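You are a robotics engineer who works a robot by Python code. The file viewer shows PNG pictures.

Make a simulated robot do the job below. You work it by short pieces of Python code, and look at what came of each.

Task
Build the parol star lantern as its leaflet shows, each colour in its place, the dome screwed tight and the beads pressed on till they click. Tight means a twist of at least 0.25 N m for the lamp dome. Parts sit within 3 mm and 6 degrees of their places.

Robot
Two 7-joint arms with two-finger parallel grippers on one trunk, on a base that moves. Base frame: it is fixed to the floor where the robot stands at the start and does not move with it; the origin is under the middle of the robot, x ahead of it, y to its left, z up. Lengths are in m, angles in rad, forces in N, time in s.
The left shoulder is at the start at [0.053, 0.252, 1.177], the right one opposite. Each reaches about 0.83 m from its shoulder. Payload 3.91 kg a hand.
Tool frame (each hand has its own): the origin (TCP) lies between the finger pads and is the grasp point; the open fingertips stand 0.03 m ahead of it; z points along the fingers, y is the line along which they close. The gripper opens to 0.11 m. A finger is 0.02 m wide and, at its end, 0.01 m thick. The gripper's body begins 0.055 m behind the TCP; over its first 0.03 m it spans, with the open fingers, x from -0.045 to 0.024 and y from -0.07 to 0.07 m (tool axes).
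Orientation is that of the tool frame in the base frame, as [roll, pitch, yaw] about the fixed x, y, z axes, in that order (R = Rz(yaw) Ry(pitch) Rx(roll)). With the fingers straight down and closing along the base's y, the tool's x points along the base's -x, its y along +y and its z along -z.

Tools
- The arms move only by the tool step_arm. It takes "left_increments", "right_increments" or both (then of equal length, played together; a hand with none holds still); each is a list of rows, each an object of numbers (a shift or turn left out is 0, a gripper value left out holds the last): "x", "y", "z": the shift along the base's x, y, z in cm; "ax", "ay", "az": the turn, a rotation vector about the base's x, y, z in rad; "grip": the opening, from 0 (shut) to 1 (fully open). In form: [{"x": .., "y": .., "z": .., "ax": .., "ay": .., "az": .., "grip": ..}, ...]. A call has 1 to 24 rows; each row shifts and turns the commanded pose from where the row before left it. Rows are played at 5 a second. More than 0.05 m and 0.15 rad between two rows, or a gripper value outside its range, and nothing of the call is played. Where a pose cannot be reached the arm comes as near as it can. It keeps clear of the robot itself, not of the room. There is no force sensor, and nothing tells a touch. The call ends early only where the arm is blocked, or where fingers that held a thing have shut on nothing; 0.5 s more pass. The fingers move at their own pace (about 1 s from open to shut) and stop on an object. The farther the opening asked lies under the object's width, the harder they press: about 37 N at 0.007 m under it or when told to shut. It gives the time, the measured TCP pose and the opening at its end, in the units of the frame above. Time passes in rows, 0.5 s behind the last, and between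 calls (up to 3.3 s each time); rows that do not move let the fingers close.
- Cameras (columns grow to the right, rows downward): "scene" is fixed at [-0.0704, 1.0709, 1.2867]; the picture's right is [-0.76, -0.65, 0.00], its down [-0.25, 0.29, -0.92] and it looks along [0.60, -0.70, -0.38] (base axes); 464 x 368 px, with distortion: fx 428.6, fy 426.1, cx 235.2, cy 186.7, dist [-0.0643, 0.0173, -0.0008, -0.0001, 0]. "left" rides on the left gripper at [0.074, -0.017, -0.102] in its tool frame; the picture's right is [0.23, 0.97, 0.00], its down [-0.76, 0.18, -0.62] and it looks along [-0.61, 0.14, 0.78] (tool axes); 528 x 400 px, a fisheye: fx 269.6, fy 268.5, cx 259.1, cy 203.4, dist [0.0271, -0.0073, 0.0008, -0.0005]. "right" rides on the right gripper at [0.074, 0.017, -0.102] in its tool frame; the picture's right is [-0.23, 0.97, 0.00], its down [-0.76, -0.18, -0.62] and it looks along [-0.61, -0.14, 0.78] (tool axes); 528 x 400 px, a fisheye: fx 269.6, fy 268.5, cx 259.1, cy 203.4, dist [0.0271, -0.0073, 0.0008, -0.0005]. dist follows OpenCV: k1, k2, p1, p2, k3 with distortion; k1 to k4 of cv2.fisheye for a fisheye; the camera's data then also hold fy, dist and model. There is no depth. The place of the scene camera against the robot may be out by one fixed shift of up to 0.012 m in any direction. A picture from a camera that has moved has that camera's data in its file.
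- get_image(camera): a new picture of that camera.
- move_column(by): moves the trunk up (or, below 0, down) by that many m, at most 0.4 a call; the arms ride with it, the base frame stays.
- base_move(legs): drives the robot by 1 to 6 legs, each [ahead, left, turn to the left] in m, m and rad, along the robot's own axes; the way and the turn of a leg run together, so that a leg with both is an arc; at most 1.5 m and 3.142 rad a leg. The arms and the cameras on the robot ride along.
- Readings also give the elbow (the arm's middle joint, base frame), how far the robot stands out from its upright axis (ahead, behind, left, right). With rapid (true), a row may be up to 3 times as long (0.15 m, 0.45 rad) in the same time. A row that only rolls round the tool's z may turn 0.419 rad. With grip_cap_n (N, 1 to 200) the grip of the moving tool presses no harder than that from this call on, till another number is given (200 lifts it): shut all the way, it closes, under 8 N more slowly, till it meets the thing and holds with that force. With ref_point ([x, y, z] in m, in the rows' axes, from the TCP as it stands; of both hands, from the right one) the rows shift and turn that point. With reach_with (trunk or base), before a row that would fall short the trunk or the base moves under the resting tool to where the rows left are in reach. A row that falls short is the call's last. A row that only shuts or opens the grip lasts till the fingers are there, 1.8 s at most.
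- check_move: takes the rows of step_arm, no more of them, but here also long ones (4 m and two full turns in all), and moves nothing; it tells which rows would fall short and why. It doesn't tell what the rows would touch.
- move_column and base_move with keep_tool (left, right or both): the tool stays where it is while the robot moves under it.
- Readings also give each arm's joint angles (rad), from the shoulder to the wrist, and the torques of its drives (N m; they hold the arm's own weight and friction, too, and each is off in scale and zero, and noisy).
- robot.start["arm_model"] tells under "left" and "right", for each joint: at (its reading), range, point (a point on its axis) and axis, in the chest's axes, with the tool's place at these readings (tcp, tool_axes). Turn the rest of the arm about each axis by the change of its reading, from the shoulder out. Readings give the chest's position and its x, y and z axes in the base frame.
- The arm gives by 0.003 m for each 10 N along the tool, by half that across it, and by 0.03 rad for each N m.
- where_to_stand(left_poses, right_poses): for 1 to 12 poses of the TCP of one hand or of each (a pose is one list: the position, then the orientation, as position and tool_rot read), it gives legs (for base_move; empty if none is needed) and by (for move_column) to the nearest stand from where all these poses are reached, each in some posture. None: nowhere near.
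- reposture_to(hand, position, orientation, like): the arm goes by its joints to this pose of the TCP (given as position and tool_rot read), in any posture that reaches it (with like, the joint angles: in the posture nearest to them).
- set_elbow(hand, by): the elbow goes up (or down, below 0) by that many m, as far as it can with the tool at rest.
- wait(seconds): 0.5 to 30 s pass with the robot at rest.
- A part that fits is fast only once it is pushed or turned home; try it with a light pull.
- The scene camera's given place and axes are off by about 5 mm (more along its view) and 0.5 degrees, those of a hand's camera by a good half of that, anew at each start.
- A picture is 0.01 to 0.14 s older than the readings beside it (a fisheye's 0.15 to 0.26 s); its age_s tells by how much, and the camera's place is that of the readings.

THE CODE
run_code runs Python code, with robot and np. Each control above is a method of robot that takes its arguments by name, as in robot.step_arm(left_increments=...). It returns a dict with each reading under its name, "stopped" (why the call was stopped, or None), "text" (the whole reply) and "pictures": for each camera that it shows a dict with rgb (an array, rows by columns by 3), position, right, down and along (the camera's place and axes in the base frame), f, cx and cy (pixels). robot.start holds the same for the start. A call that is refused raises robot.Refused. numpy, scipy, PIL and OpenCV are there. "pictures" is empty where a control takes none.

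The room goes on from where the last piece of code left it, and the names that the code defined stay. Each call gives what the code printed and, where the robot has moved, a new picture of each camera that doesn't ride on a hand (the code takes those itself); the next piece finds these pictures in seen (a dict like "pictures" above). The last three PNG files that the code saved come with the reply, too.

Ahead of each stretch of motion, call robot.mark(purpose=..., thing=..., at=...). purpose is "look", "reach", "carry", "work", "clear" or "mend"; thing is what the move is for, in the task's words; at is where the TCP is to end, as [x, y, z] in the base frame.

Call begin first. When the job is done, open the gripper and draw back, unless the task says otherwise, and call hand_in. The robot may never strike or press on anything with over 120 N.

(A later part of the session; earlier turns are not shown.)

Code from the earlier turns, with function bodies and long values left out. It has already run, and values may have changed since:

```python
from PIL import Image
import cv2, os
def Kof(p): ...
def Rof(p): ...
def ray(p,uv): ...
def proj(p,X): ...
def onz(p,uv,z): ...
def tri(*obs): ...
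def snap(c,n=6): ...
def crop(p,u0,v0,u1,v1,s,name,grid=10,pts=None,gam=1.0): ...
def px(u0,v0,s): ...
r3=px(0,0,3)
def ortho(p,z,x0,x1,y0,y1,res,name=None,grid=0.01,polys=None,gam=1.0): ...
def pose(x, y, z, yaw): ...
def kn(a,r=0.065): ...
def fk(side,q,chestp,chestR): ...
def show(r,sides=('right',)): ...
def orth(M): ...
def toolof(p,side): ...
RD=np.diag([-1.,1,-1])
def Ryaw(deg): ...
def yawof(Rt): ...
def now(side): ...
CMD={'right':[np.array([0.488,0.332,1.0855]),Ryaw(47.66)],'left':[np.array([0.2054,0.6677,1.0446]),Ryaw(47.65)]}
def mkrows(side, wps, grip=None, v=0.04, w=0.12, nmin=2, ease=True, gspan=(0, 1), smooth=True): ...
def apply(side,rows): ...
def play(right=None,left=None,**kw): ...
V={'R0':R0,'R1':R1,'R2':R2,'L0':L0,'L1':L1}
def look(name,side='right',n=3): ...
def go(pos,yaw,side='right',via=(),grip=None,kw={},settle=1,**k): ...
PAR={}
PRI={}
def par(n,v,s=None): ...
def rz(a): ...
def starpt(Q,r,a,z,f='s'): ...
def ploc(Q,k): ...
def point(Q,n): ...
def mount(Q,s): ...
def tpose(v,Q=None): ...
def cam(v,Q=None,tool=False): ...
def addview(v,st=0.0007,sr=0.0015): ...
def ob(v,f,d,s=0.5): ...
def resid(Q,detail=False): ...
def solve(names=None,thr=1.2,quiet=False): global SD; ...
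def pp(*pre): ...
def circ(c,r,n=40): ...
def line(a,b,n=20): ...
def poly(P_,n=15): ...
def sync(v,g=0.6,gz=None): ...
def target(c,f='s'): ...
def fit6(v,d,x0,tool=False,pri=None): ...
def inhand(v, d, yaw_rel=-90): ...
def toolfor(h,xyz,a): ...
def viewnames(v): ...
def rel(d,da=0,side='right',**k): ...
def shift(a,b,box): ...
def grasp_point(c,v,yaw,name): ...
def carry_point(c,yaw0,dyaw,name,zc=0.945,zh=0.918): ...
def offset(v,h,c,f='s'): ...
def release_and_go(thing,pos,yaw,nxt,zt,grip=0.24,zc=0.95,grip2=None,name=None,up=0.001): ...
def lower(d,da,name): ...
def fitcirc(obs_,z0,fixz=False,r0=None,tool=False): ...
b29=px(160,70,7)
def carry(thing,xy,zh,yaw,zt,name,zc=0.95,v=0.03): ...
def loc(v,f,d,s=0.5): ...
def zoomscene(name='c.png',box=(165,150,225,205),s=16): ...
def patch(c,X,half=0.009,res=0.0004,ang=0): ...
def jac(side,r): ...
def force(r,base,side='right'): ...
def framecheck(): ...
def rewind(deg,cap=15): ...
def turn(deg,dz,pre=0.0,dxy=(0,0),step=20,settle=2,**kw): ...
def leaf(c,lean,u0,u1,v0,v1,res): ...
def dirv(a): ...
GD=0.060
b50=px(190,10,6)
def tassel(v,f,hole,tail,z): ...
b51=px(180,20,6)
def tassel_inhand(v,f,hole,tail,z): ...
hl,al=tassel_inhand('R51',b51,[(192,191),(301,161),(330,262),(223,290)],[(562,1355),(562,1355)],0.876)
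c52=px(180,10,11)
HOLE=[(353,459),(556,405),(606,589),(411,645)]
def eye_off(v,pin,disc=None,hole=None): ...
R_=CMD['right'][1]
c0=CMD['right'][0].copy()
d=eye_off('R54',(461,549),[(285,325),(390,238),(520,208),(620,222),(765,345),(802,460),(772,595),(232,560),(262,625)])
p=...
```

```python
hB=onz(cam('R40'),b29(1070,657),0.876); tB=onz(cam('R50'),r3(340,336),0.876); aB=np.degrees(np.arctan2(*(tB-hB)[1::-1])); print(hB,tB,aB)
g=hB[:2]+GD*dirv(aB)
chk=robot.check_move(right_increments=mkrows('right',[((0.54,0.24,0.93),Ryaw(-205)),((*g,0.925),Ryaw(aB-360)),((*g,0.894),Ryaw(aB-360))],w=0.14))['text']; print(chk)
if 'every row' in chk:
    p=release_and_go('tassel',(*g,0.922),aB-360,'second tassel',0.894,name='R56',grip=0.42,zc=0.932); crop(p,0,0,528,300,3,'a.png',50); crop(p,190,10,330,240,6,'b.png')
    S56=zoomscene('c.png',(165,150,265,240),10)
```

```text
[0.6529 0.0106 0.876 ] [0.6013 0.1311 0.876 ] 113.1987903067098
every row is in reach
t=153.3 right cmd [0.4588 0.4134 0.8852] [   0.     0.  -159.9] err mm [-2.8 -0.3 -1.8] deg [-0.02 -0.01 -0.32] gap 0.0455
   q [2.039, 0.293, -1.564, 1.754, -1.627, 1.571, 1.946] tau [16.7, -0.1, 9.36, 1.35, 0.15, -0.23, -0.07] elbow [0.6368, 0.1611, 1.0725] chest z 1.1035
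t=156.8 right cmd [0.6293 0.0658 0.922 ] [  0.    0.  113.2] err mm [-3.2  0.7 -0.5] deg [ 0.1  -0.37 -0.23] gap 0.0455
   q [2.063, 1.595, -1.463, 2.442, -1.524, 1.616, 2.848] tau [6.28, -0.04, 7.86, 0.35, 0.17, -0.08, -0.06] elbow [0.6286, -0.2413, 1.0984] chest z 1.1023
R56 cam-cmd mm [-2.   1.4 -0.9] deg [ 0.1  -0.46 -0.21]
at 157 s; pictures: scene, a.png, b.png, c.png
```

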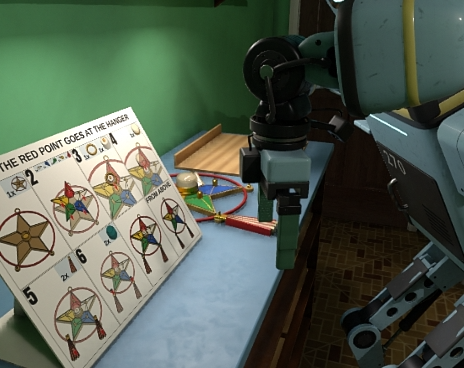

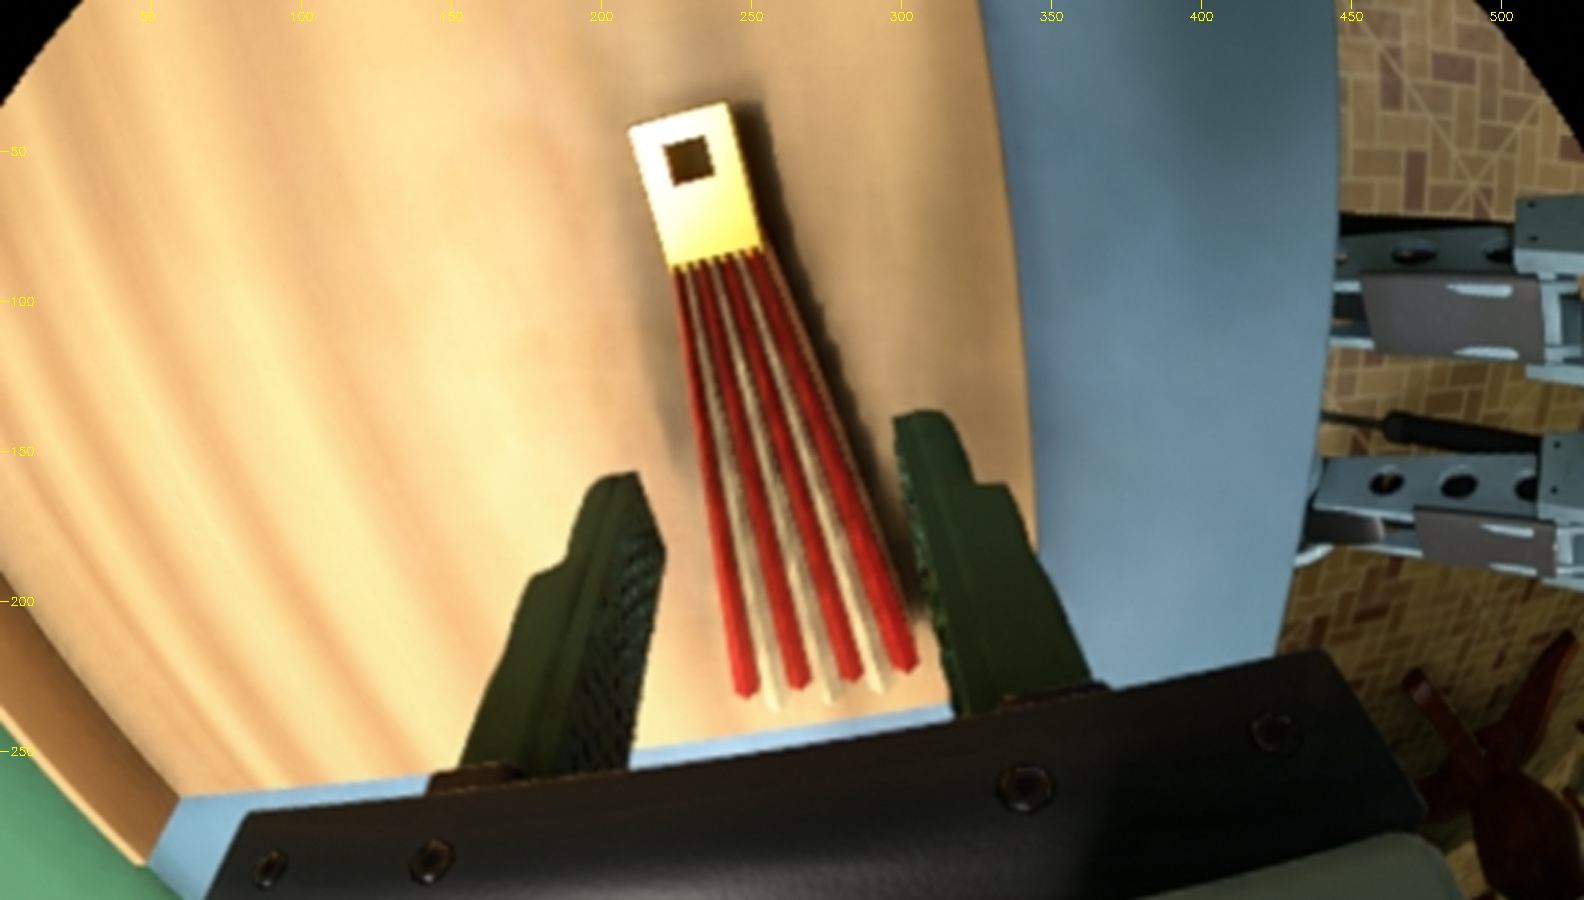

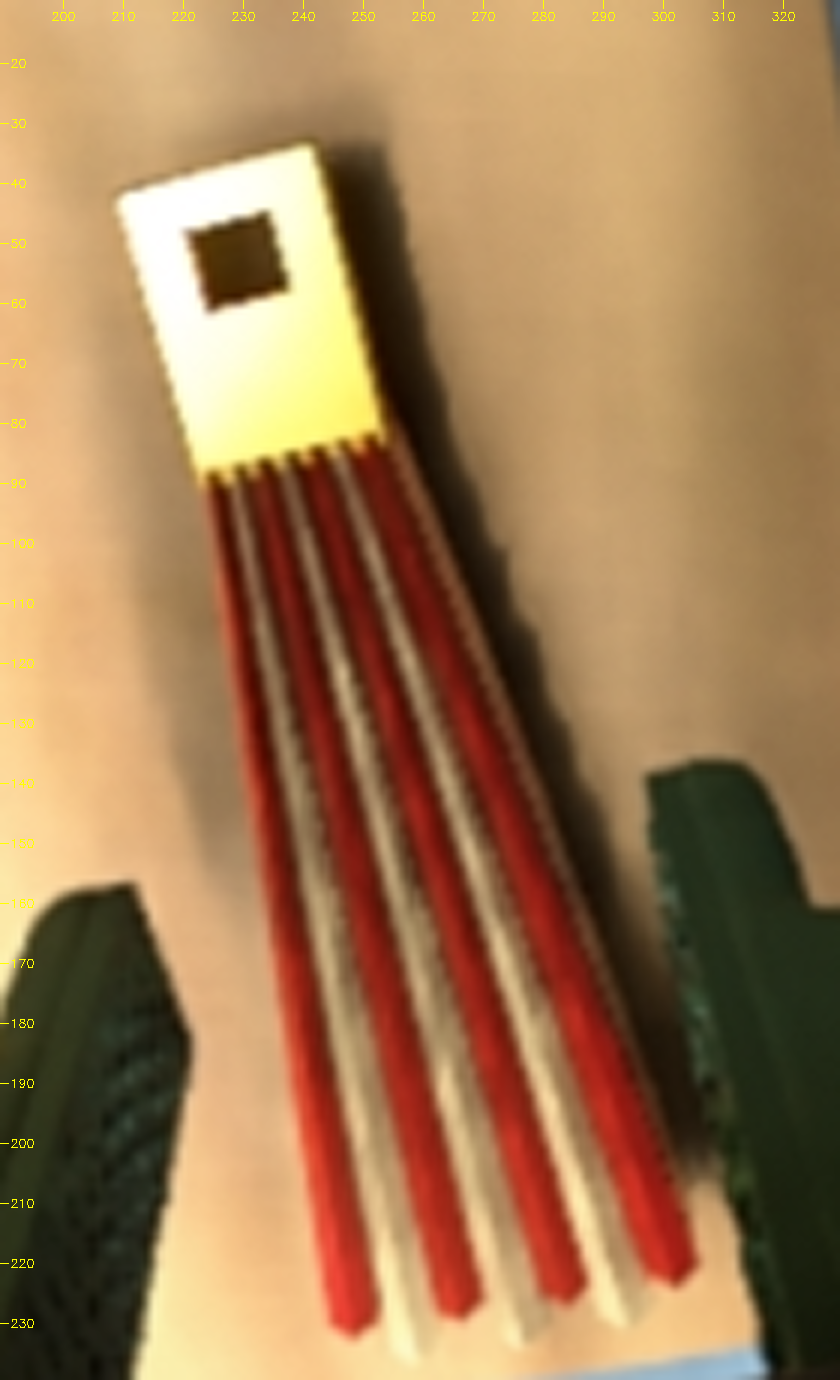

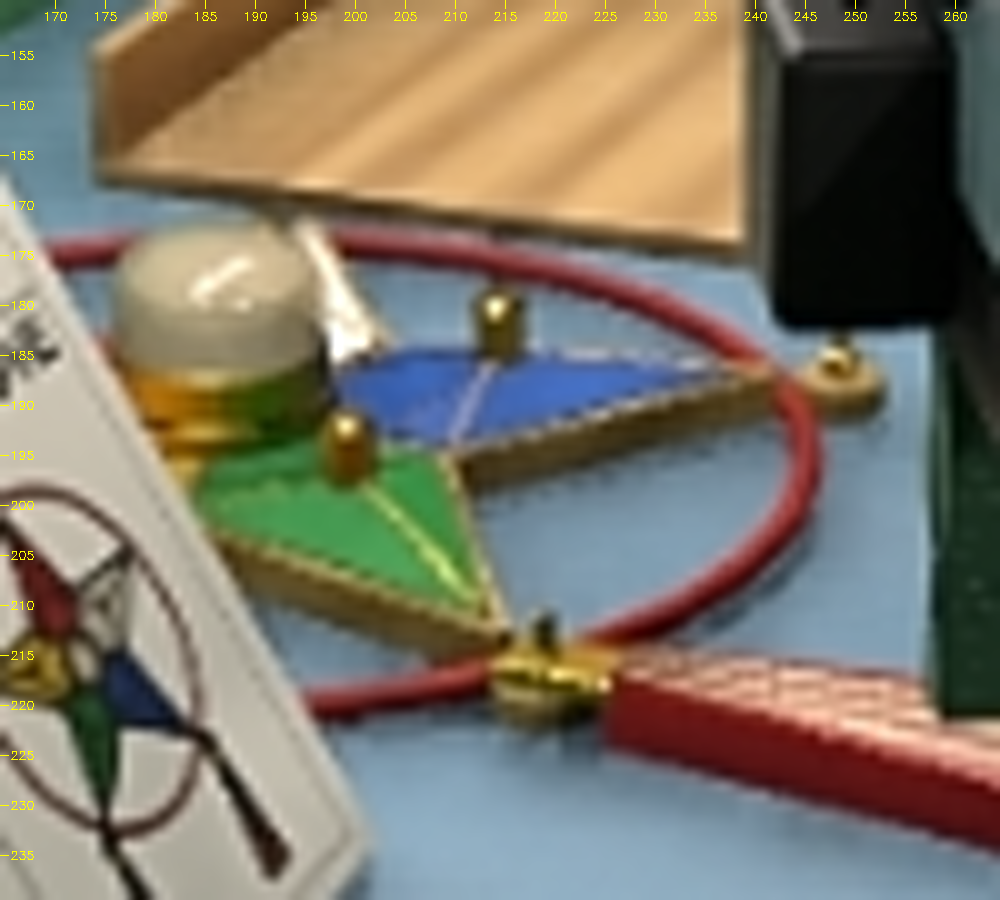

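```python
PRI['ux']=(PAR['sx'],0.0008); PRI['uy']=(PAR['sy'],0.0008)
ob('R52',c52,{'pin.G.u':(460,464)}); ob('R53',c52,{'pin.G.u':(449,493)}); ob('R54',c52,{'pin.G.u':(461,549)}); ob('R55',c52,{'pin.G.u':(457,566)})
solve(['ux','uy','ua']+sum([viewnames(v) for v in ['R52','R53','R54','R55']],[]),quiet=True); pp('u'); print(point(PAR,'pin.G.u'),point(PAR,'pin.B.u'))
addview('R56')
h,a=tassel('R56',b50,[(185,230),(270,208),(291,291),(207,313)],[(330,1325),(698,1265)],0.876)
sync('R56',0.6); g=h[:2]+GD*dirv(a)
rows=mkrows('right',[((*g,0.8942),Ryaw(a))],v=0.012)+[{'x':0.0},{'grip':0.0}]
r=play(right=rows,grip_cap_n=12); p=look('R57'); crop(p,180,20,340,260,6,'a.png')
```

```text
ux=669.4(0.4); uy=384.2(0.8); ua=18.32d(0.31)
[0.5142 0.4337 0.8772] [0.5744 0.2518 0.8772]
hole [0.6521 0.0124 0.876 ] sides mm [7.8 7.6 7.7 7.6] dir 112.55 len 0.1245 tail width 0.047
t=159.4 right cmd [0.6291 0.0678 0.8942] [  0.    0.  112.5] err mm [-1.6 -0.9 -1.1] deg [ 0.12  0.01 -0.1 ] gap 0.0306
   q [1.995, 1.593, -1.506, 2.433, -1.599, 1.541, 2.85] tau [5.82, 1.73, 7.86, 1.29, 0.13, -0.25, -0.07] elbow [0.6282, -0.2407, 1.0896] chest z 1.1023
R57 cam-cmd mm [-0.7  0.5 -0.6] deg [ 0.04 -0.02  0.05]
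at 159 s; pictures: scene, a.png
```

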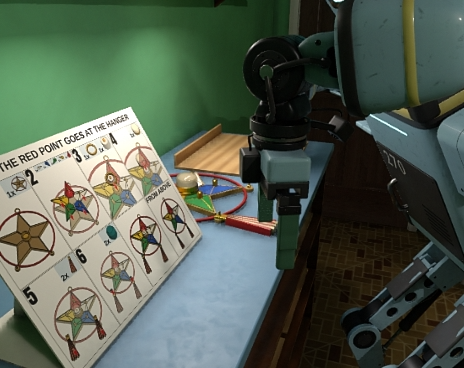

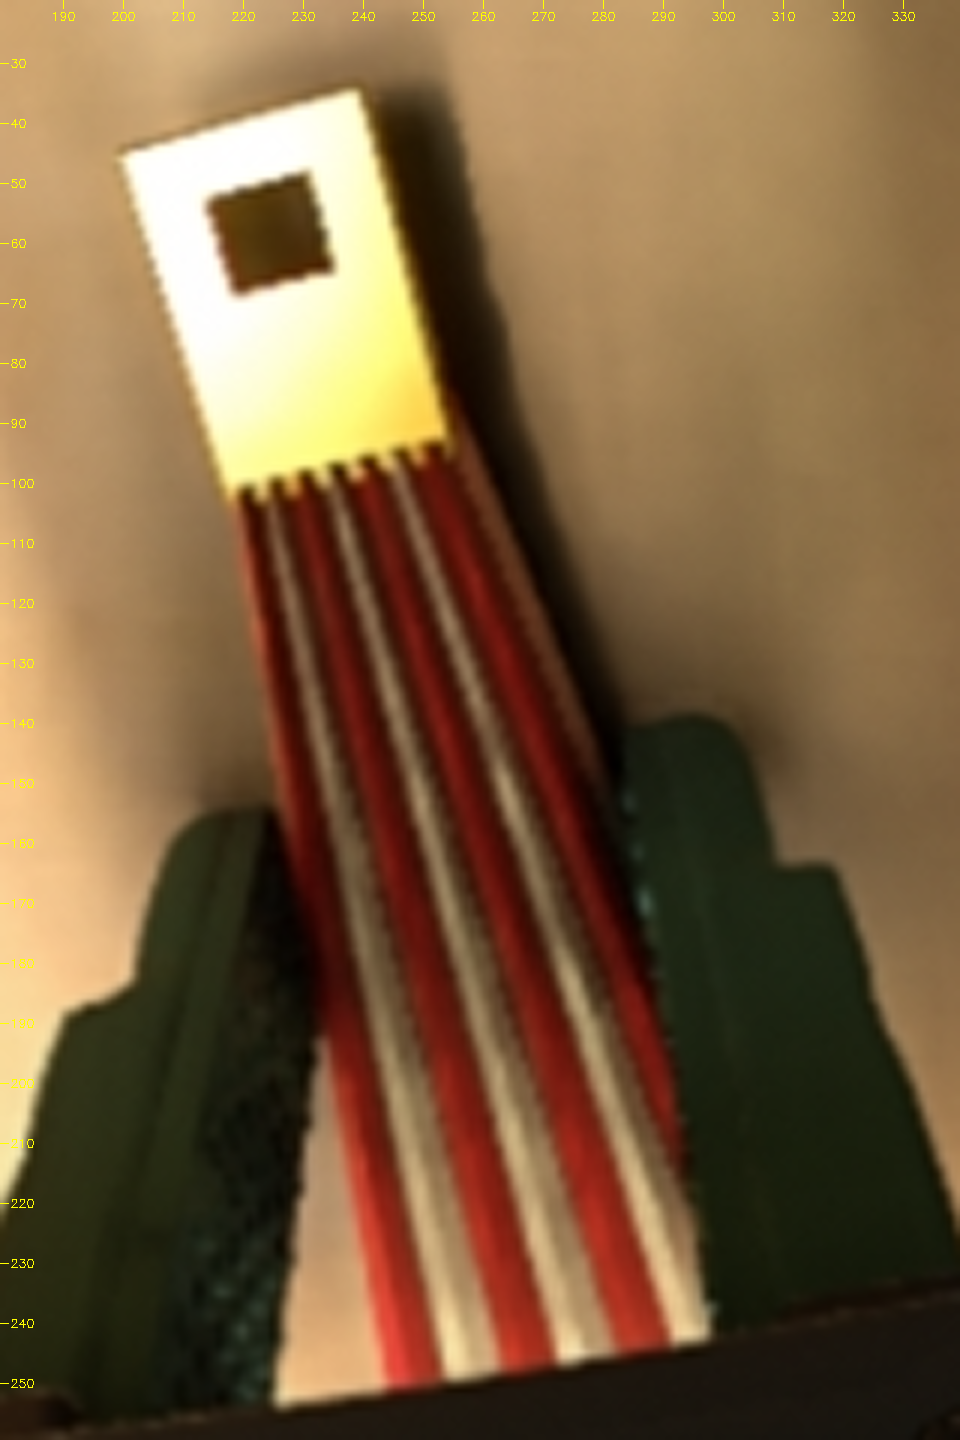

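```python
addview('R57'); H57=[(204,199),(311,170),(336,270),(231,298)]
hl,al=tassel_inhand('R57',b51,H57,[(580,1355),(580,1355)],0.876)
HOLE=[((u/6)*11,(v/6+10)*11) for u,v in H57]
pb=point(PAR,'pin.B.u'); yaw=np.degrees(PAR['ua'])+180-al; xy=(pb-rz(np.radians(yaw))@hl)[:2]+[0.0008,0]
p=carry('second tassel',xy,0.906,yaw,0.884,'R58',zc=0.925); crop(p,0,0,528,300,3,'a.png',50); crop(p,180,10,280,110,11,'c.png')
```

```text
hole [0.6518 0.0122 0.876 ] sides mm [7.6 7.8 7.6 7.8] dir 112.24 len 0.1171 tail width 0.0
in hand [-0.0607 -0.0001 -0.0175] -0.3643097497604231
t=163.3 right cmd [0.5177 0.2323 0.906 ] [   0.     0.  -161.3] err mm [-2.5 -1.4 -1.1] deg [-0.25  0.1  -0.24] gap 0.0306
   q [2.061, 0.867, -1.518, 2.344, -1.569, 1.606, 1.988] tau [12.64, 0.68, 8.26, 0.92, 0.22, -0.2, -0.09] elbow [0.7004, -0.0166, 1.0867] chest z 1.1022
R58 cam-cmd mm [-0.7 -1.2 -0.3] deg [-0.26  0.1  -0.2 ]
at 163 s; pictures: scene, a.png, c.png
```

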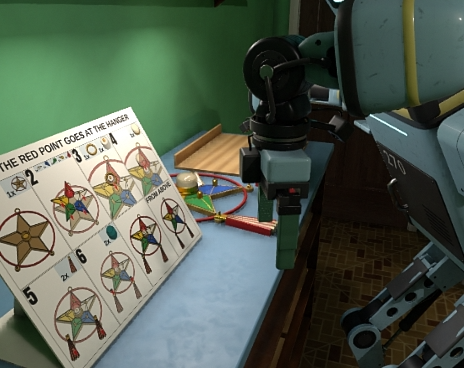

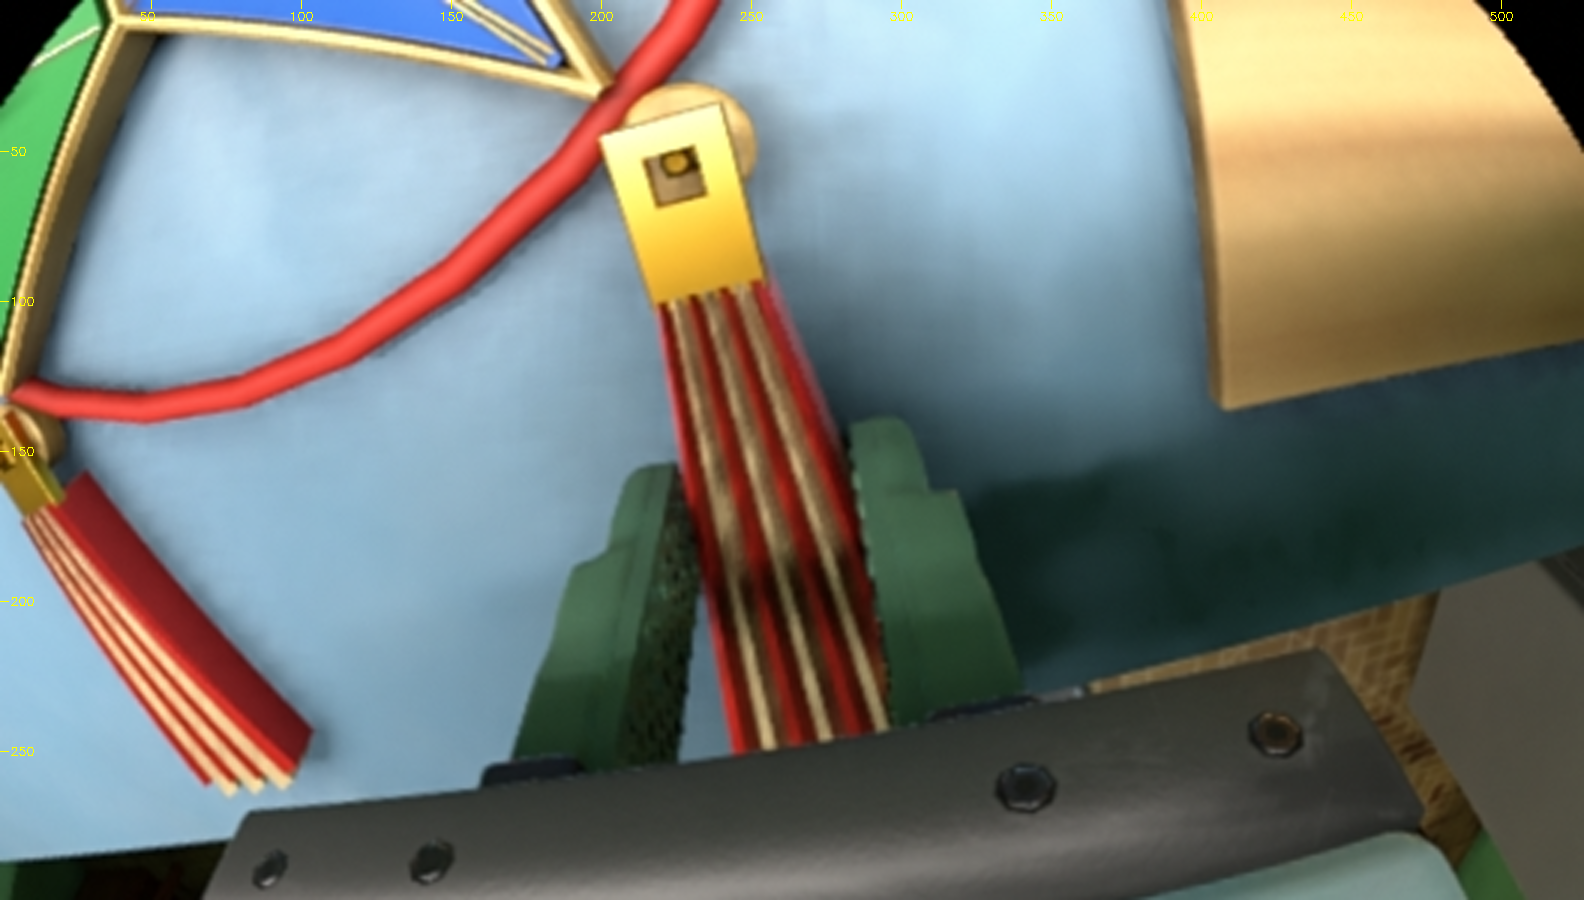

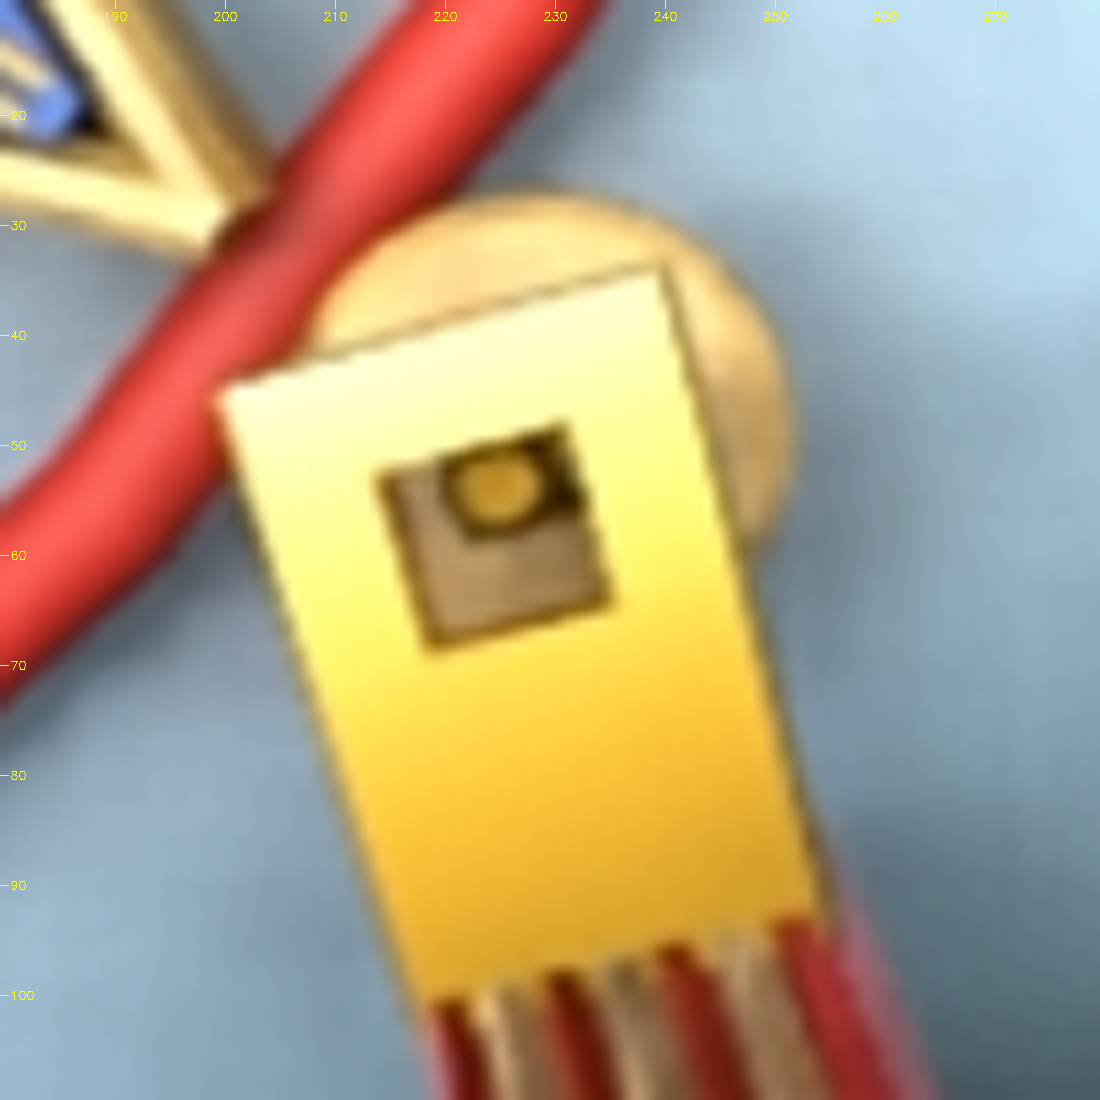

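```python
d=eye_off('R58',(497,486),[(308,330),(360,250),(450,200),(540,188),(650,213),(760,300),(797,430),(770,545)])
d=d*1.15+[0.0003,0]
c0=CMD['right'][0].copy(); R_=CMD['right'][1]
r=go(c0+[*d,-0.0148],R_,via=[(c0+[*d,-0.0015],R_)],v=0.0035,settle=3)
p=look('R59'); crop(p,180,10,280,110,11,'c.png',gam=0.8)
```

```text
hole [0.5745 0.2503 0.8881] pin [0.5752 0.2515 0.8772] d mm [  0.69   1.21 -10.94]
circle [0.5756 0.2515 0.8615 0.0121] rms mm 0.12
disc d [1.09 1.15]
t=165.2 right cmd [0.5188 0.2337 0.8912] [   0.     0.  -161.3] err mm [-2.3 -1.5 -0.6] deg [-0.25  0.1  -0.24] gap 0.0306
   q [2.03, 0.867, -1.538, 2.339, -1.613, 1.59, 1.981] tau [13.08, 0.54, 8.25, 1.12, 0.21, -0.17, -0.1] elbow [0.6995, -0.0167, 1.0772] chest z 1.1022
R59 cam-cmd mm [-2.3 -1.6  0.3] deg [-0.27  0.11 -0.31]
at 165 s; pictures: scene, c.png
```

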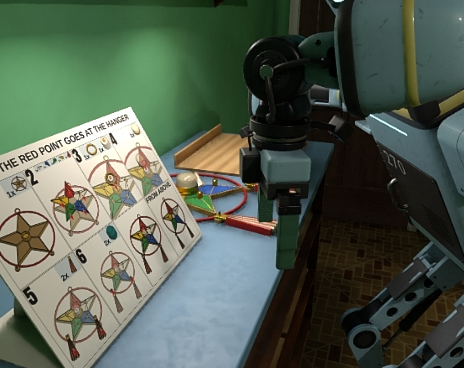

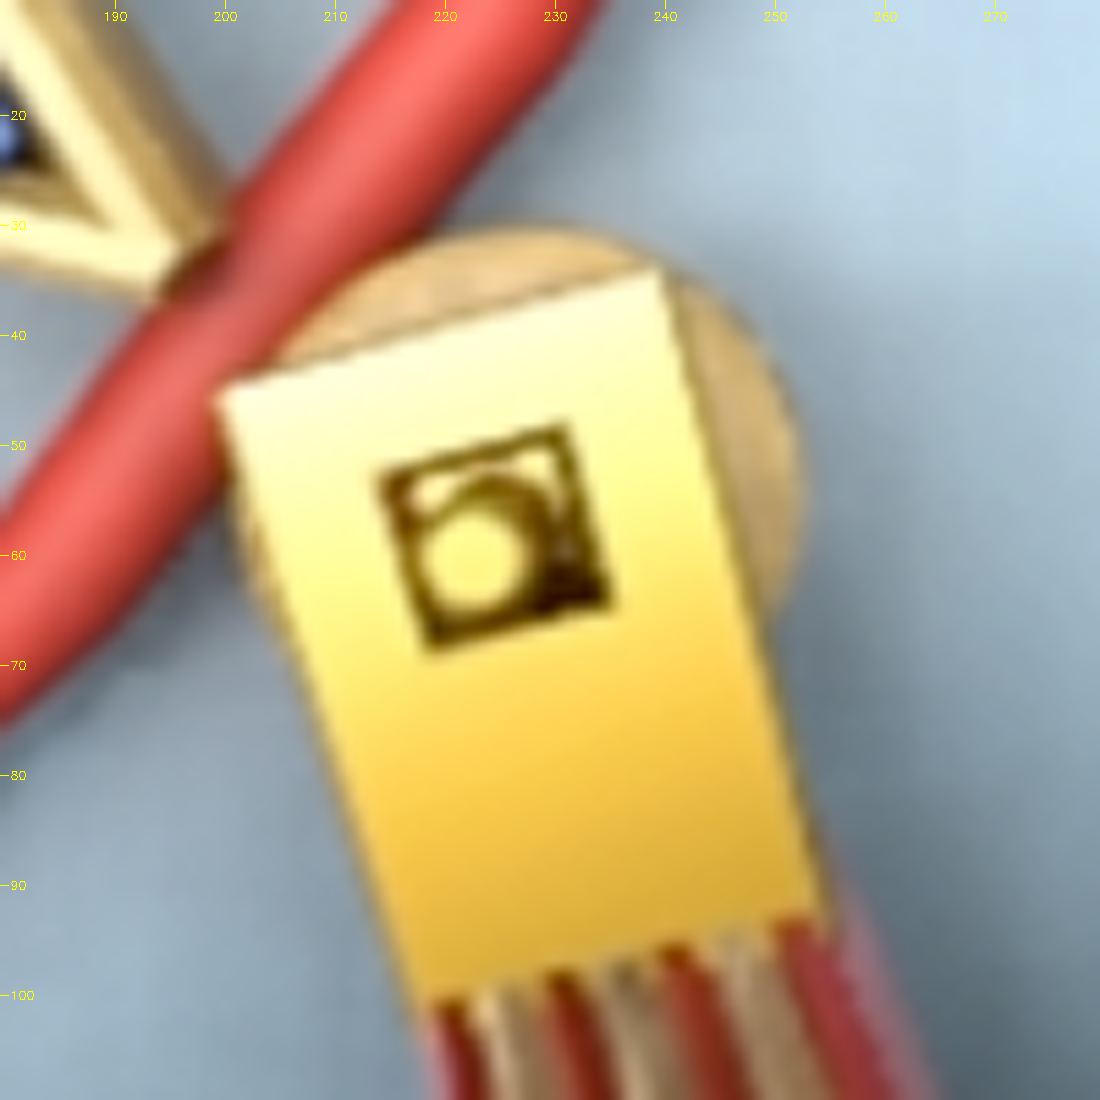

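```python
d=eye_off('R59',(475,560),[(275,350),(390,252),(530,224),(640,245),(770,355),(806,480),(775,610),(235,540),(268,630)])
if np.abs(d).max()<0.0007:
    r=rel([d[0]*0.5,d[1]*0.5,-0.0072],v=0.0028,settle=2)
    BB=np.mean([V[v]['read']['right_joint torques'] for v in ['R58','R59']],0); force(r,BB)
    p=look('R60'); crop(p,180,10,280,110,8,'c.png',gam=0.8)
def tealmask(p,uv,rad=26):
    u,v=int(uv[0]),int(uv[1]); u0,v0=max(u-rad,0),max(v-rad,0); im=cv2.resize(p['rgb'][v0:v+rad,u0:u+rad],None,fx=4,fy=4,interpolation=cv2.INTER_CUBIC).astype(float)
    m=((im[...,1]+im[...,2])/2>im[...,0]*0.98+2).astype(np.uint8); n,l,st_,ce=cv2.connectedComponentsWithStats(m); k=l[(v-v0)*4,(u-u0)*4]; return (l==k),u0,v0
B1=np.array([0.7360,-0.1895,0.869]); B2=np.array([0.7825,-0.1544,0.869])
ims=[]
for v,B in [('R13b',B1),('R29',B1),('R30',B1),('R35',B1),('R40',B1),('R13b',B2),('R35',B2),('R36',B2),('R40',B2),('R14',B2)]:
    c=cam(v); w=B-c['position']; dist=np.linalg.norm(w); w/=dist; e1=np.cross(w,[0,0,1]); e1/=np.linalg.norm(e1); e2=np.cross(e1,w)
    g=np.arange(-0.015,0.015,0.0001); Aa,Bb=np.meshgrid(-g,g,indexing='ij'); uv=proj(c,B+Aa[...,None]*e2+Bb[...,None]*e1).astype(np.float32)
    im=cv2.remap(c['rgb'],uv[...,0],uv[...,1],cv2.INTER_CUBIC); im=(255*(im/255)**0.7).astype(np.uint8); cv2.putText(im,f'{v} {np.degrees(np.arccos(-w[2])):.0f}',(5,15),0,.5,(255,255,255)); cv2.circle(im,(150,150),2,(255,0,0),-1); ims.append(im)
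Image.fromarray(np.vstack([np.hstack(ims[:5]),np.hstack(ims[5:])])).save('a.png')
```

```text
hole [0.5741 0.2512 0.874 ] pin [0.5738 0.2516 0.8772] d mm [-0.35  0.39  3.24]
circle [0.5741 0.2517 0.8615 0.0122] rms mm 0.09
disc d [-0.06  0.52]
t=166.5 right cmd [0.5186 0.2339 0.884 ] [   0.     0.  -161.3] err mm [-1.1 -2.   0.7] deg [-0.12  0.08 -0.35] gap 0.0306
   q [2.016, 0.866, -1.546, 2.335, -1.634, 1.581, 1.979] tau [11.93, 0.88, 7.89, 0.97, 0.12, -0.21, -0.12] elbow [0.6989, -0.0172, 1.0729] chest z 1.1022
force on tool [-0.2 -0.3  2.3] torque [-0.03  0.01 -0.03]
R60 cam-cmd mm [-0.6 -0.8  1. ] deg [-0.14  0.07 -0.24]
at 167 s; pictures: scene, c.png, a.png
```

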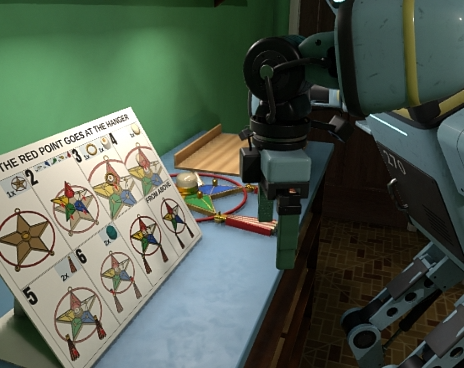

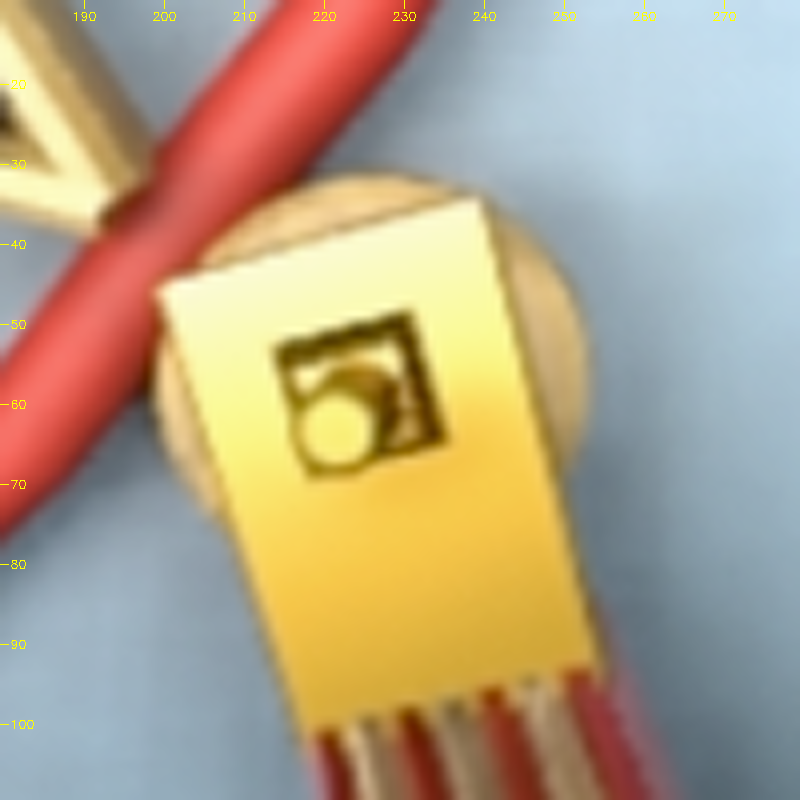

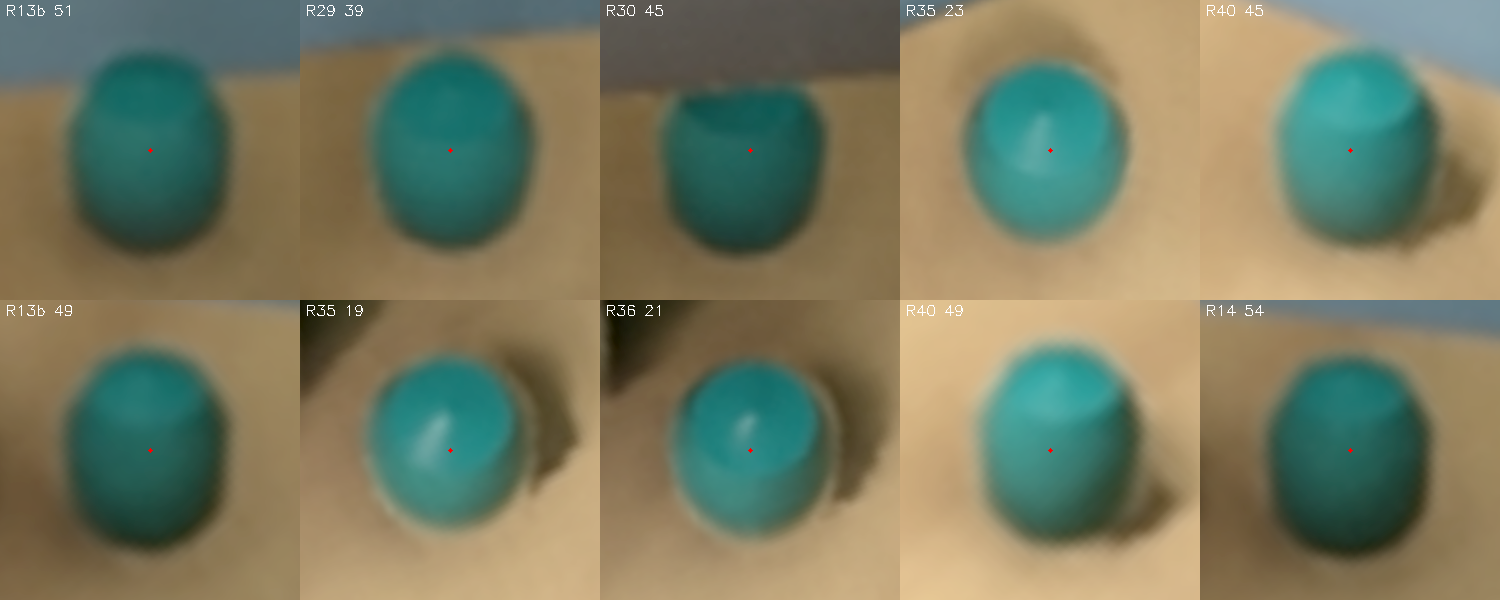

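```python
ob('R58',c52,{'pin.B.u':(497,486)}); ob('R58',r3,{'in.GB.u':(116,22)},0.7); ob('R59',c52,{'pin.B.u':(475,560)}); ob('R60',px(180,10,8),{'pin.B.u':(338,432)})
UV=['R52','R53','R54','R55','R58','R59','R60']
solve(['ux','uy','ua']+sum([viewnames(v) for v in UV],[]),quiet=True); pp('u'); print(point(PAR,'pin.G.u'),point(PAR,'pin.B.u'))
p=release_and_go('second tassel',(B1[0],B1[1],0.918),-71,'bead',0.895,name='R61',grip=0.42,grip2=0.28,zc=0.932); crop(p,0,0,528,300,3,'a.png',50); crop(p,205,100,305,200,10,'b.png')
```

```text
ux=669.5(0.3); uy=384.4(0.4); ua=18.44d(0.14)
[0.5141 0.4336 0.8772] [0.5747 0.2519 0.8772]
t=167.2 right cmd [0.5186 0.2339 0.885 ] [   0.     0.  -161.3] err mm [-1.1 -2.  -0.7] deg [-0.12  0.08 -0.35] gap 0.0463
   q [2.018, 0.866, -1.545, 2.337, -1.632, 1.583, 1.981] tau [13.05, 0.53, 8.27, 1.2, 0.29, -0.09, -0.1] elbow [0.7014, -0.0164, 1.0735] chest z 1.1022
t=170.9 right cmd [ 0.736  -0.1895  0.918 ] [  0.   0. -71.] err mm [-3.3 -3.8 -1.4] deg [-0.01 -0.34 -0.42] gap 0.0325
   q [2.115, 2.185, -1.534, 1.995, -1.564, 1.614, -1.253] tau [-2.32, 0.06, 9.23, 0.98, 0.15, -0.2, -0.05] elbow [0.4687, -0.3546, 1.0931] chest z 1.1027
R61 cam-cmd mm [-1.6 -3.2 -0.4] deg [ 0.01 -0.47 -0.33]
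at 171 s; pictures: scene, a.png, b.png
```

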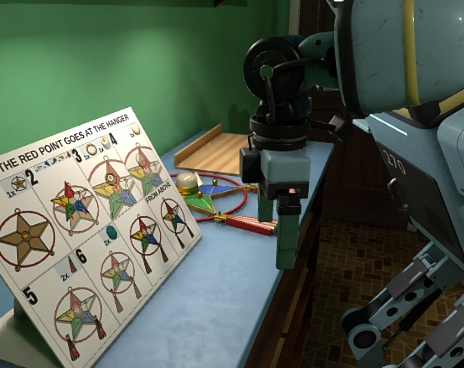

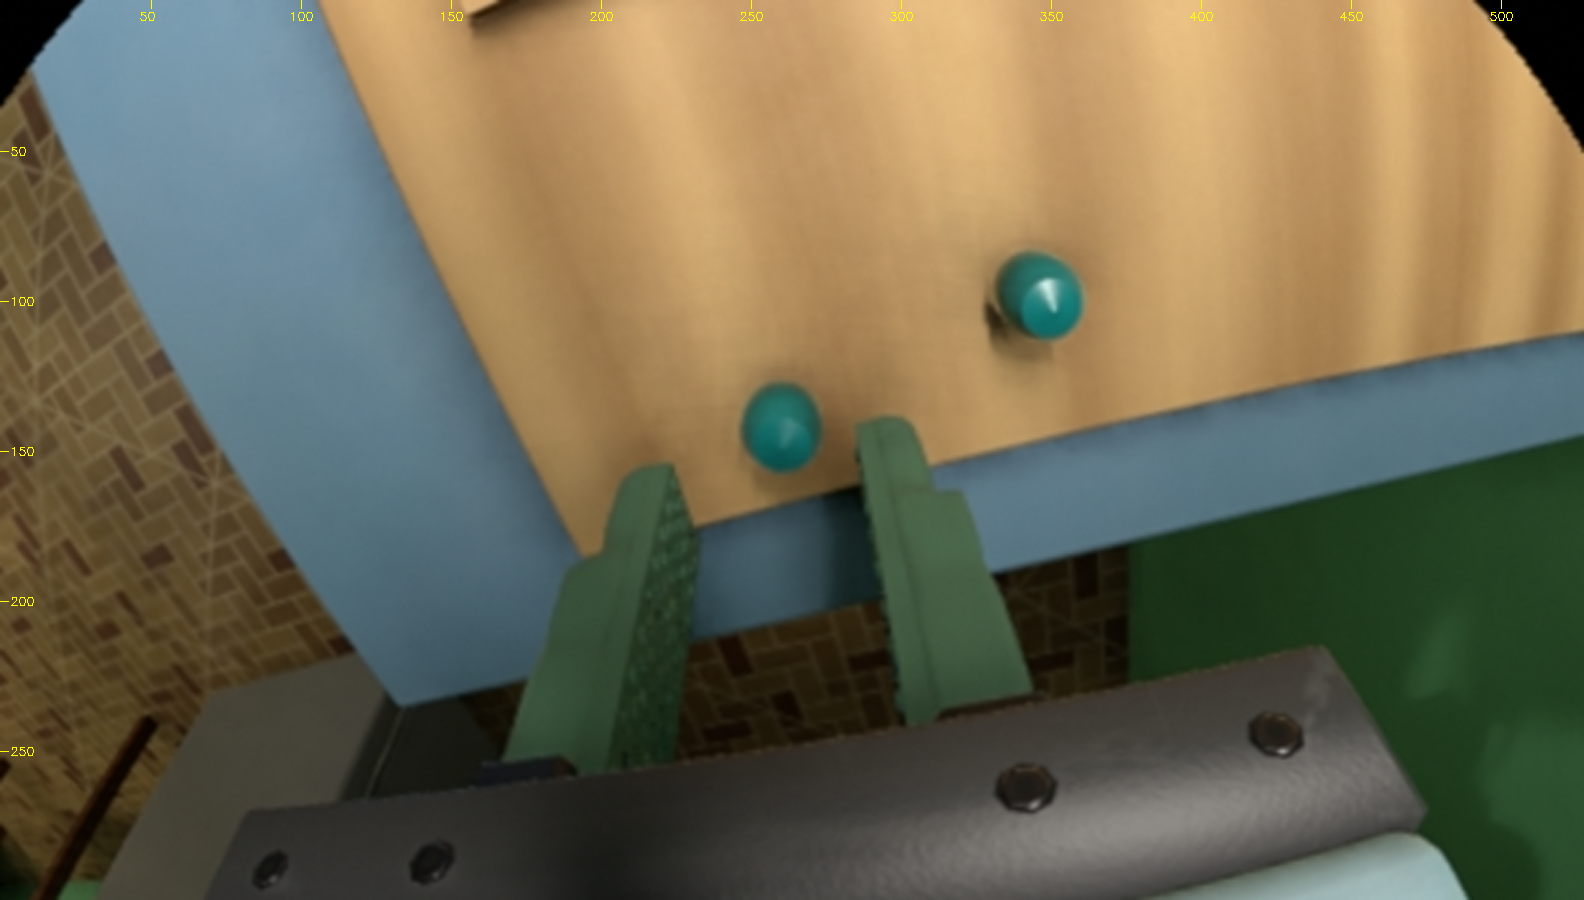

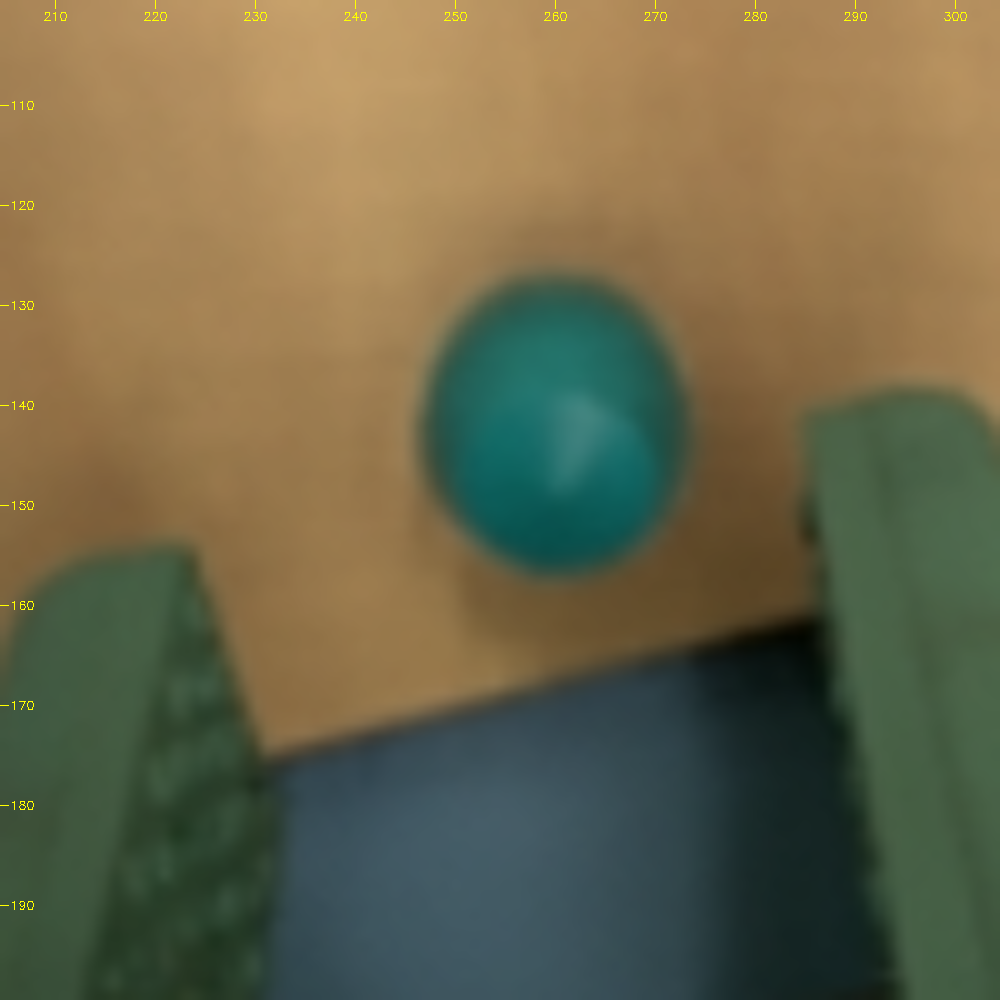

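```python
b61=px(205,100,10); addview('R61')
q=onz(cam('R61'),b61(556,425),0.869); print(q,B1, onz(cam('R61'),r3(1039,296),0.869),B2)
sync('R61',0.7)
r=go((q[0],q[1],0.8948),-71,v=0.01,settle=3,grip=0.25); p=look('R62'); crop(p,205,110,305,210,10,'b.png')
```

```text
[ 0.7358 -0.189   0.869 ] [ 0.736  -0.1895  0.869 ] [ 0.7823 -0.1544  0.869 ] [ 0.7825 -0.1544  0.869 ]
t=172.4 right cmd [ 0.7358 -0.189   0.8948] [  0.   0. -71.] err mm [-0.   0.9 -1.5] deg [0.02 0.29 0.15] gap 0.0293
   q [2.1, 2.168, -1.599, 1.984, -1.58, 1.55, -1.255] tau [-1.03, 0.5, 9.23, 0.87, 0.24, -0.19, -0.09] elbow [0.4746, -0.3512, 1.0909] chest z 1.1027
R62 cam-cmd mm [1.2 1.1 0.4] deg [-0.04  0.27  0.1 ]
at 172 s; pictures: scene, b.png
```

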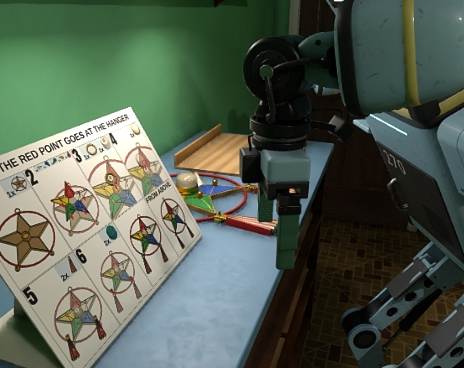

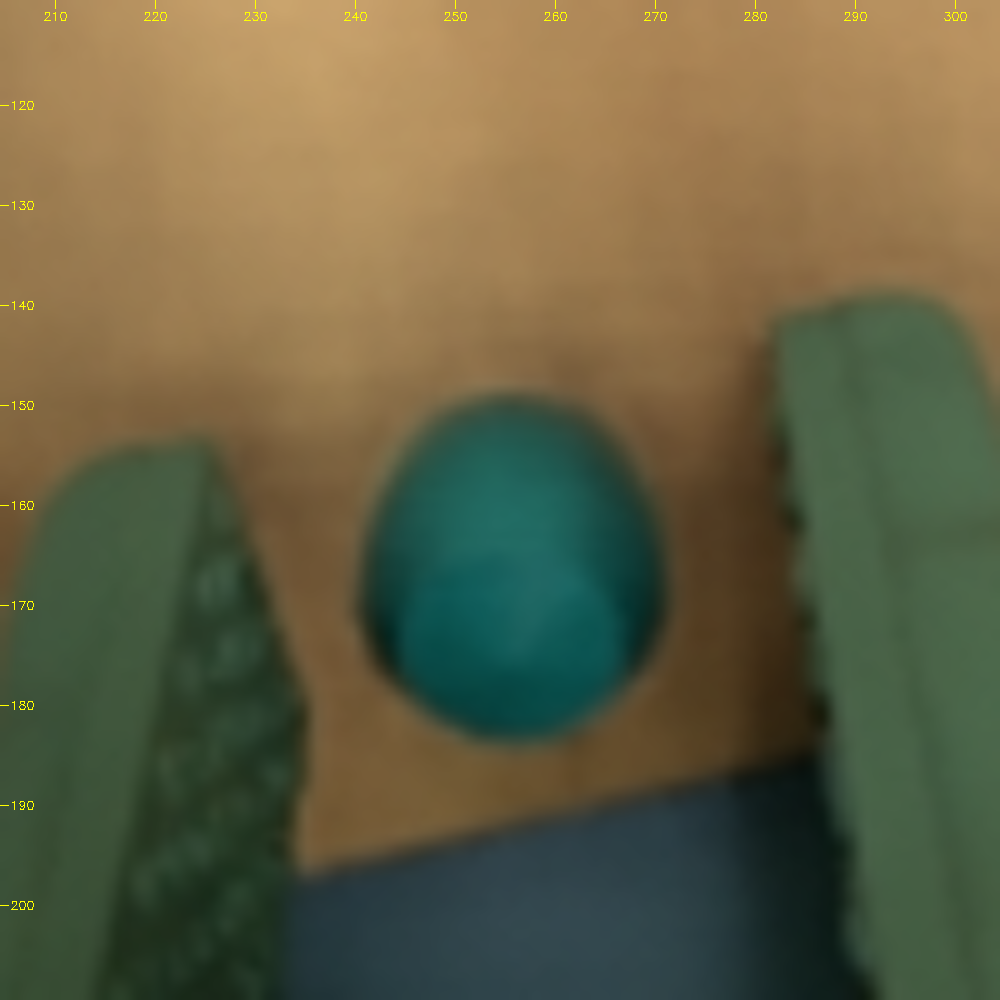

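```python
b62=px(205,110,10)
def bead_inhand(v,uv):
    addview(v); t,Rt=tpose(v); b=(Rt@RD).T@(onz(cam(v),b62(*uv),0.869)-t); print('bead in hand mm',(b*1000).round(2)); return b
b=bead_inhand('R62',(513,568))
s=rz(np.radians(-71))@[0,b[1]*0.7,0]
r=play(right=[{'x':s[0]*100,'y':s[1]*100,'grip':0.21},{'grip':0.0}],grip_cap_n=10); p=look('R63'); crop(p,205,110,305,210,10,'a.png')
pg=point(PAR,'pin.G.u')
if 0.013<r['right_finger_gap']<0.018:
    p=carry('bead',pg[:2]+[0.0015,0.0005],0.928,-71,0.899,'R64',zc=0.945); crop(p,205,110,305,210,10,'b.png'); crop(p,0,0,528,300,3,'c.png',50)
```

```text
bead in hand mm [  0.29  -1.1  -26.23]
t=173.8 right cmd [ 0.7351 -0.1893  0.8948] [  0.   0. -71.] err mm [ 0.6  1.1 -1.5] deg [0.02 0.29 0.15] gap 0.0165
   q [2.1, 2.168, -1.599, 1.984, -1.58, 1.55, -1.255] tau [-1.62, 0.15, 9.23, 0.72, 0.23, -0.19, -0.09] elbow [0.4746, -0.3512, 1.0909] chest z 1.1027
R63 cam-cmd mm [1.9 1.2 0.4] deg [-0.04  0.26  0.1 ]
t=180.0 right cmd [0.5156 0.4341 0.928 ] [  0.   0. -71.] err mm [ 1.   1.4 -0.1] deg [-0.01  0.21  0.09] gap 0.0165
   q [2.093, 0.323, -1.485, 1.58, -1.573, 1.651, 0.183] tau [18.75, 0.48, 9.47, 1.12, 0.2, -0.22, -0.06] elbow [0.6448, 0.1555, 1.0958] chest z 1.1019
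R64 cam-cmd mm [2.6 0.9 1.8] deg [-0.02  0.24  0.13]
at 180 s; pictures: scene, a.png, b.png, c.png
```

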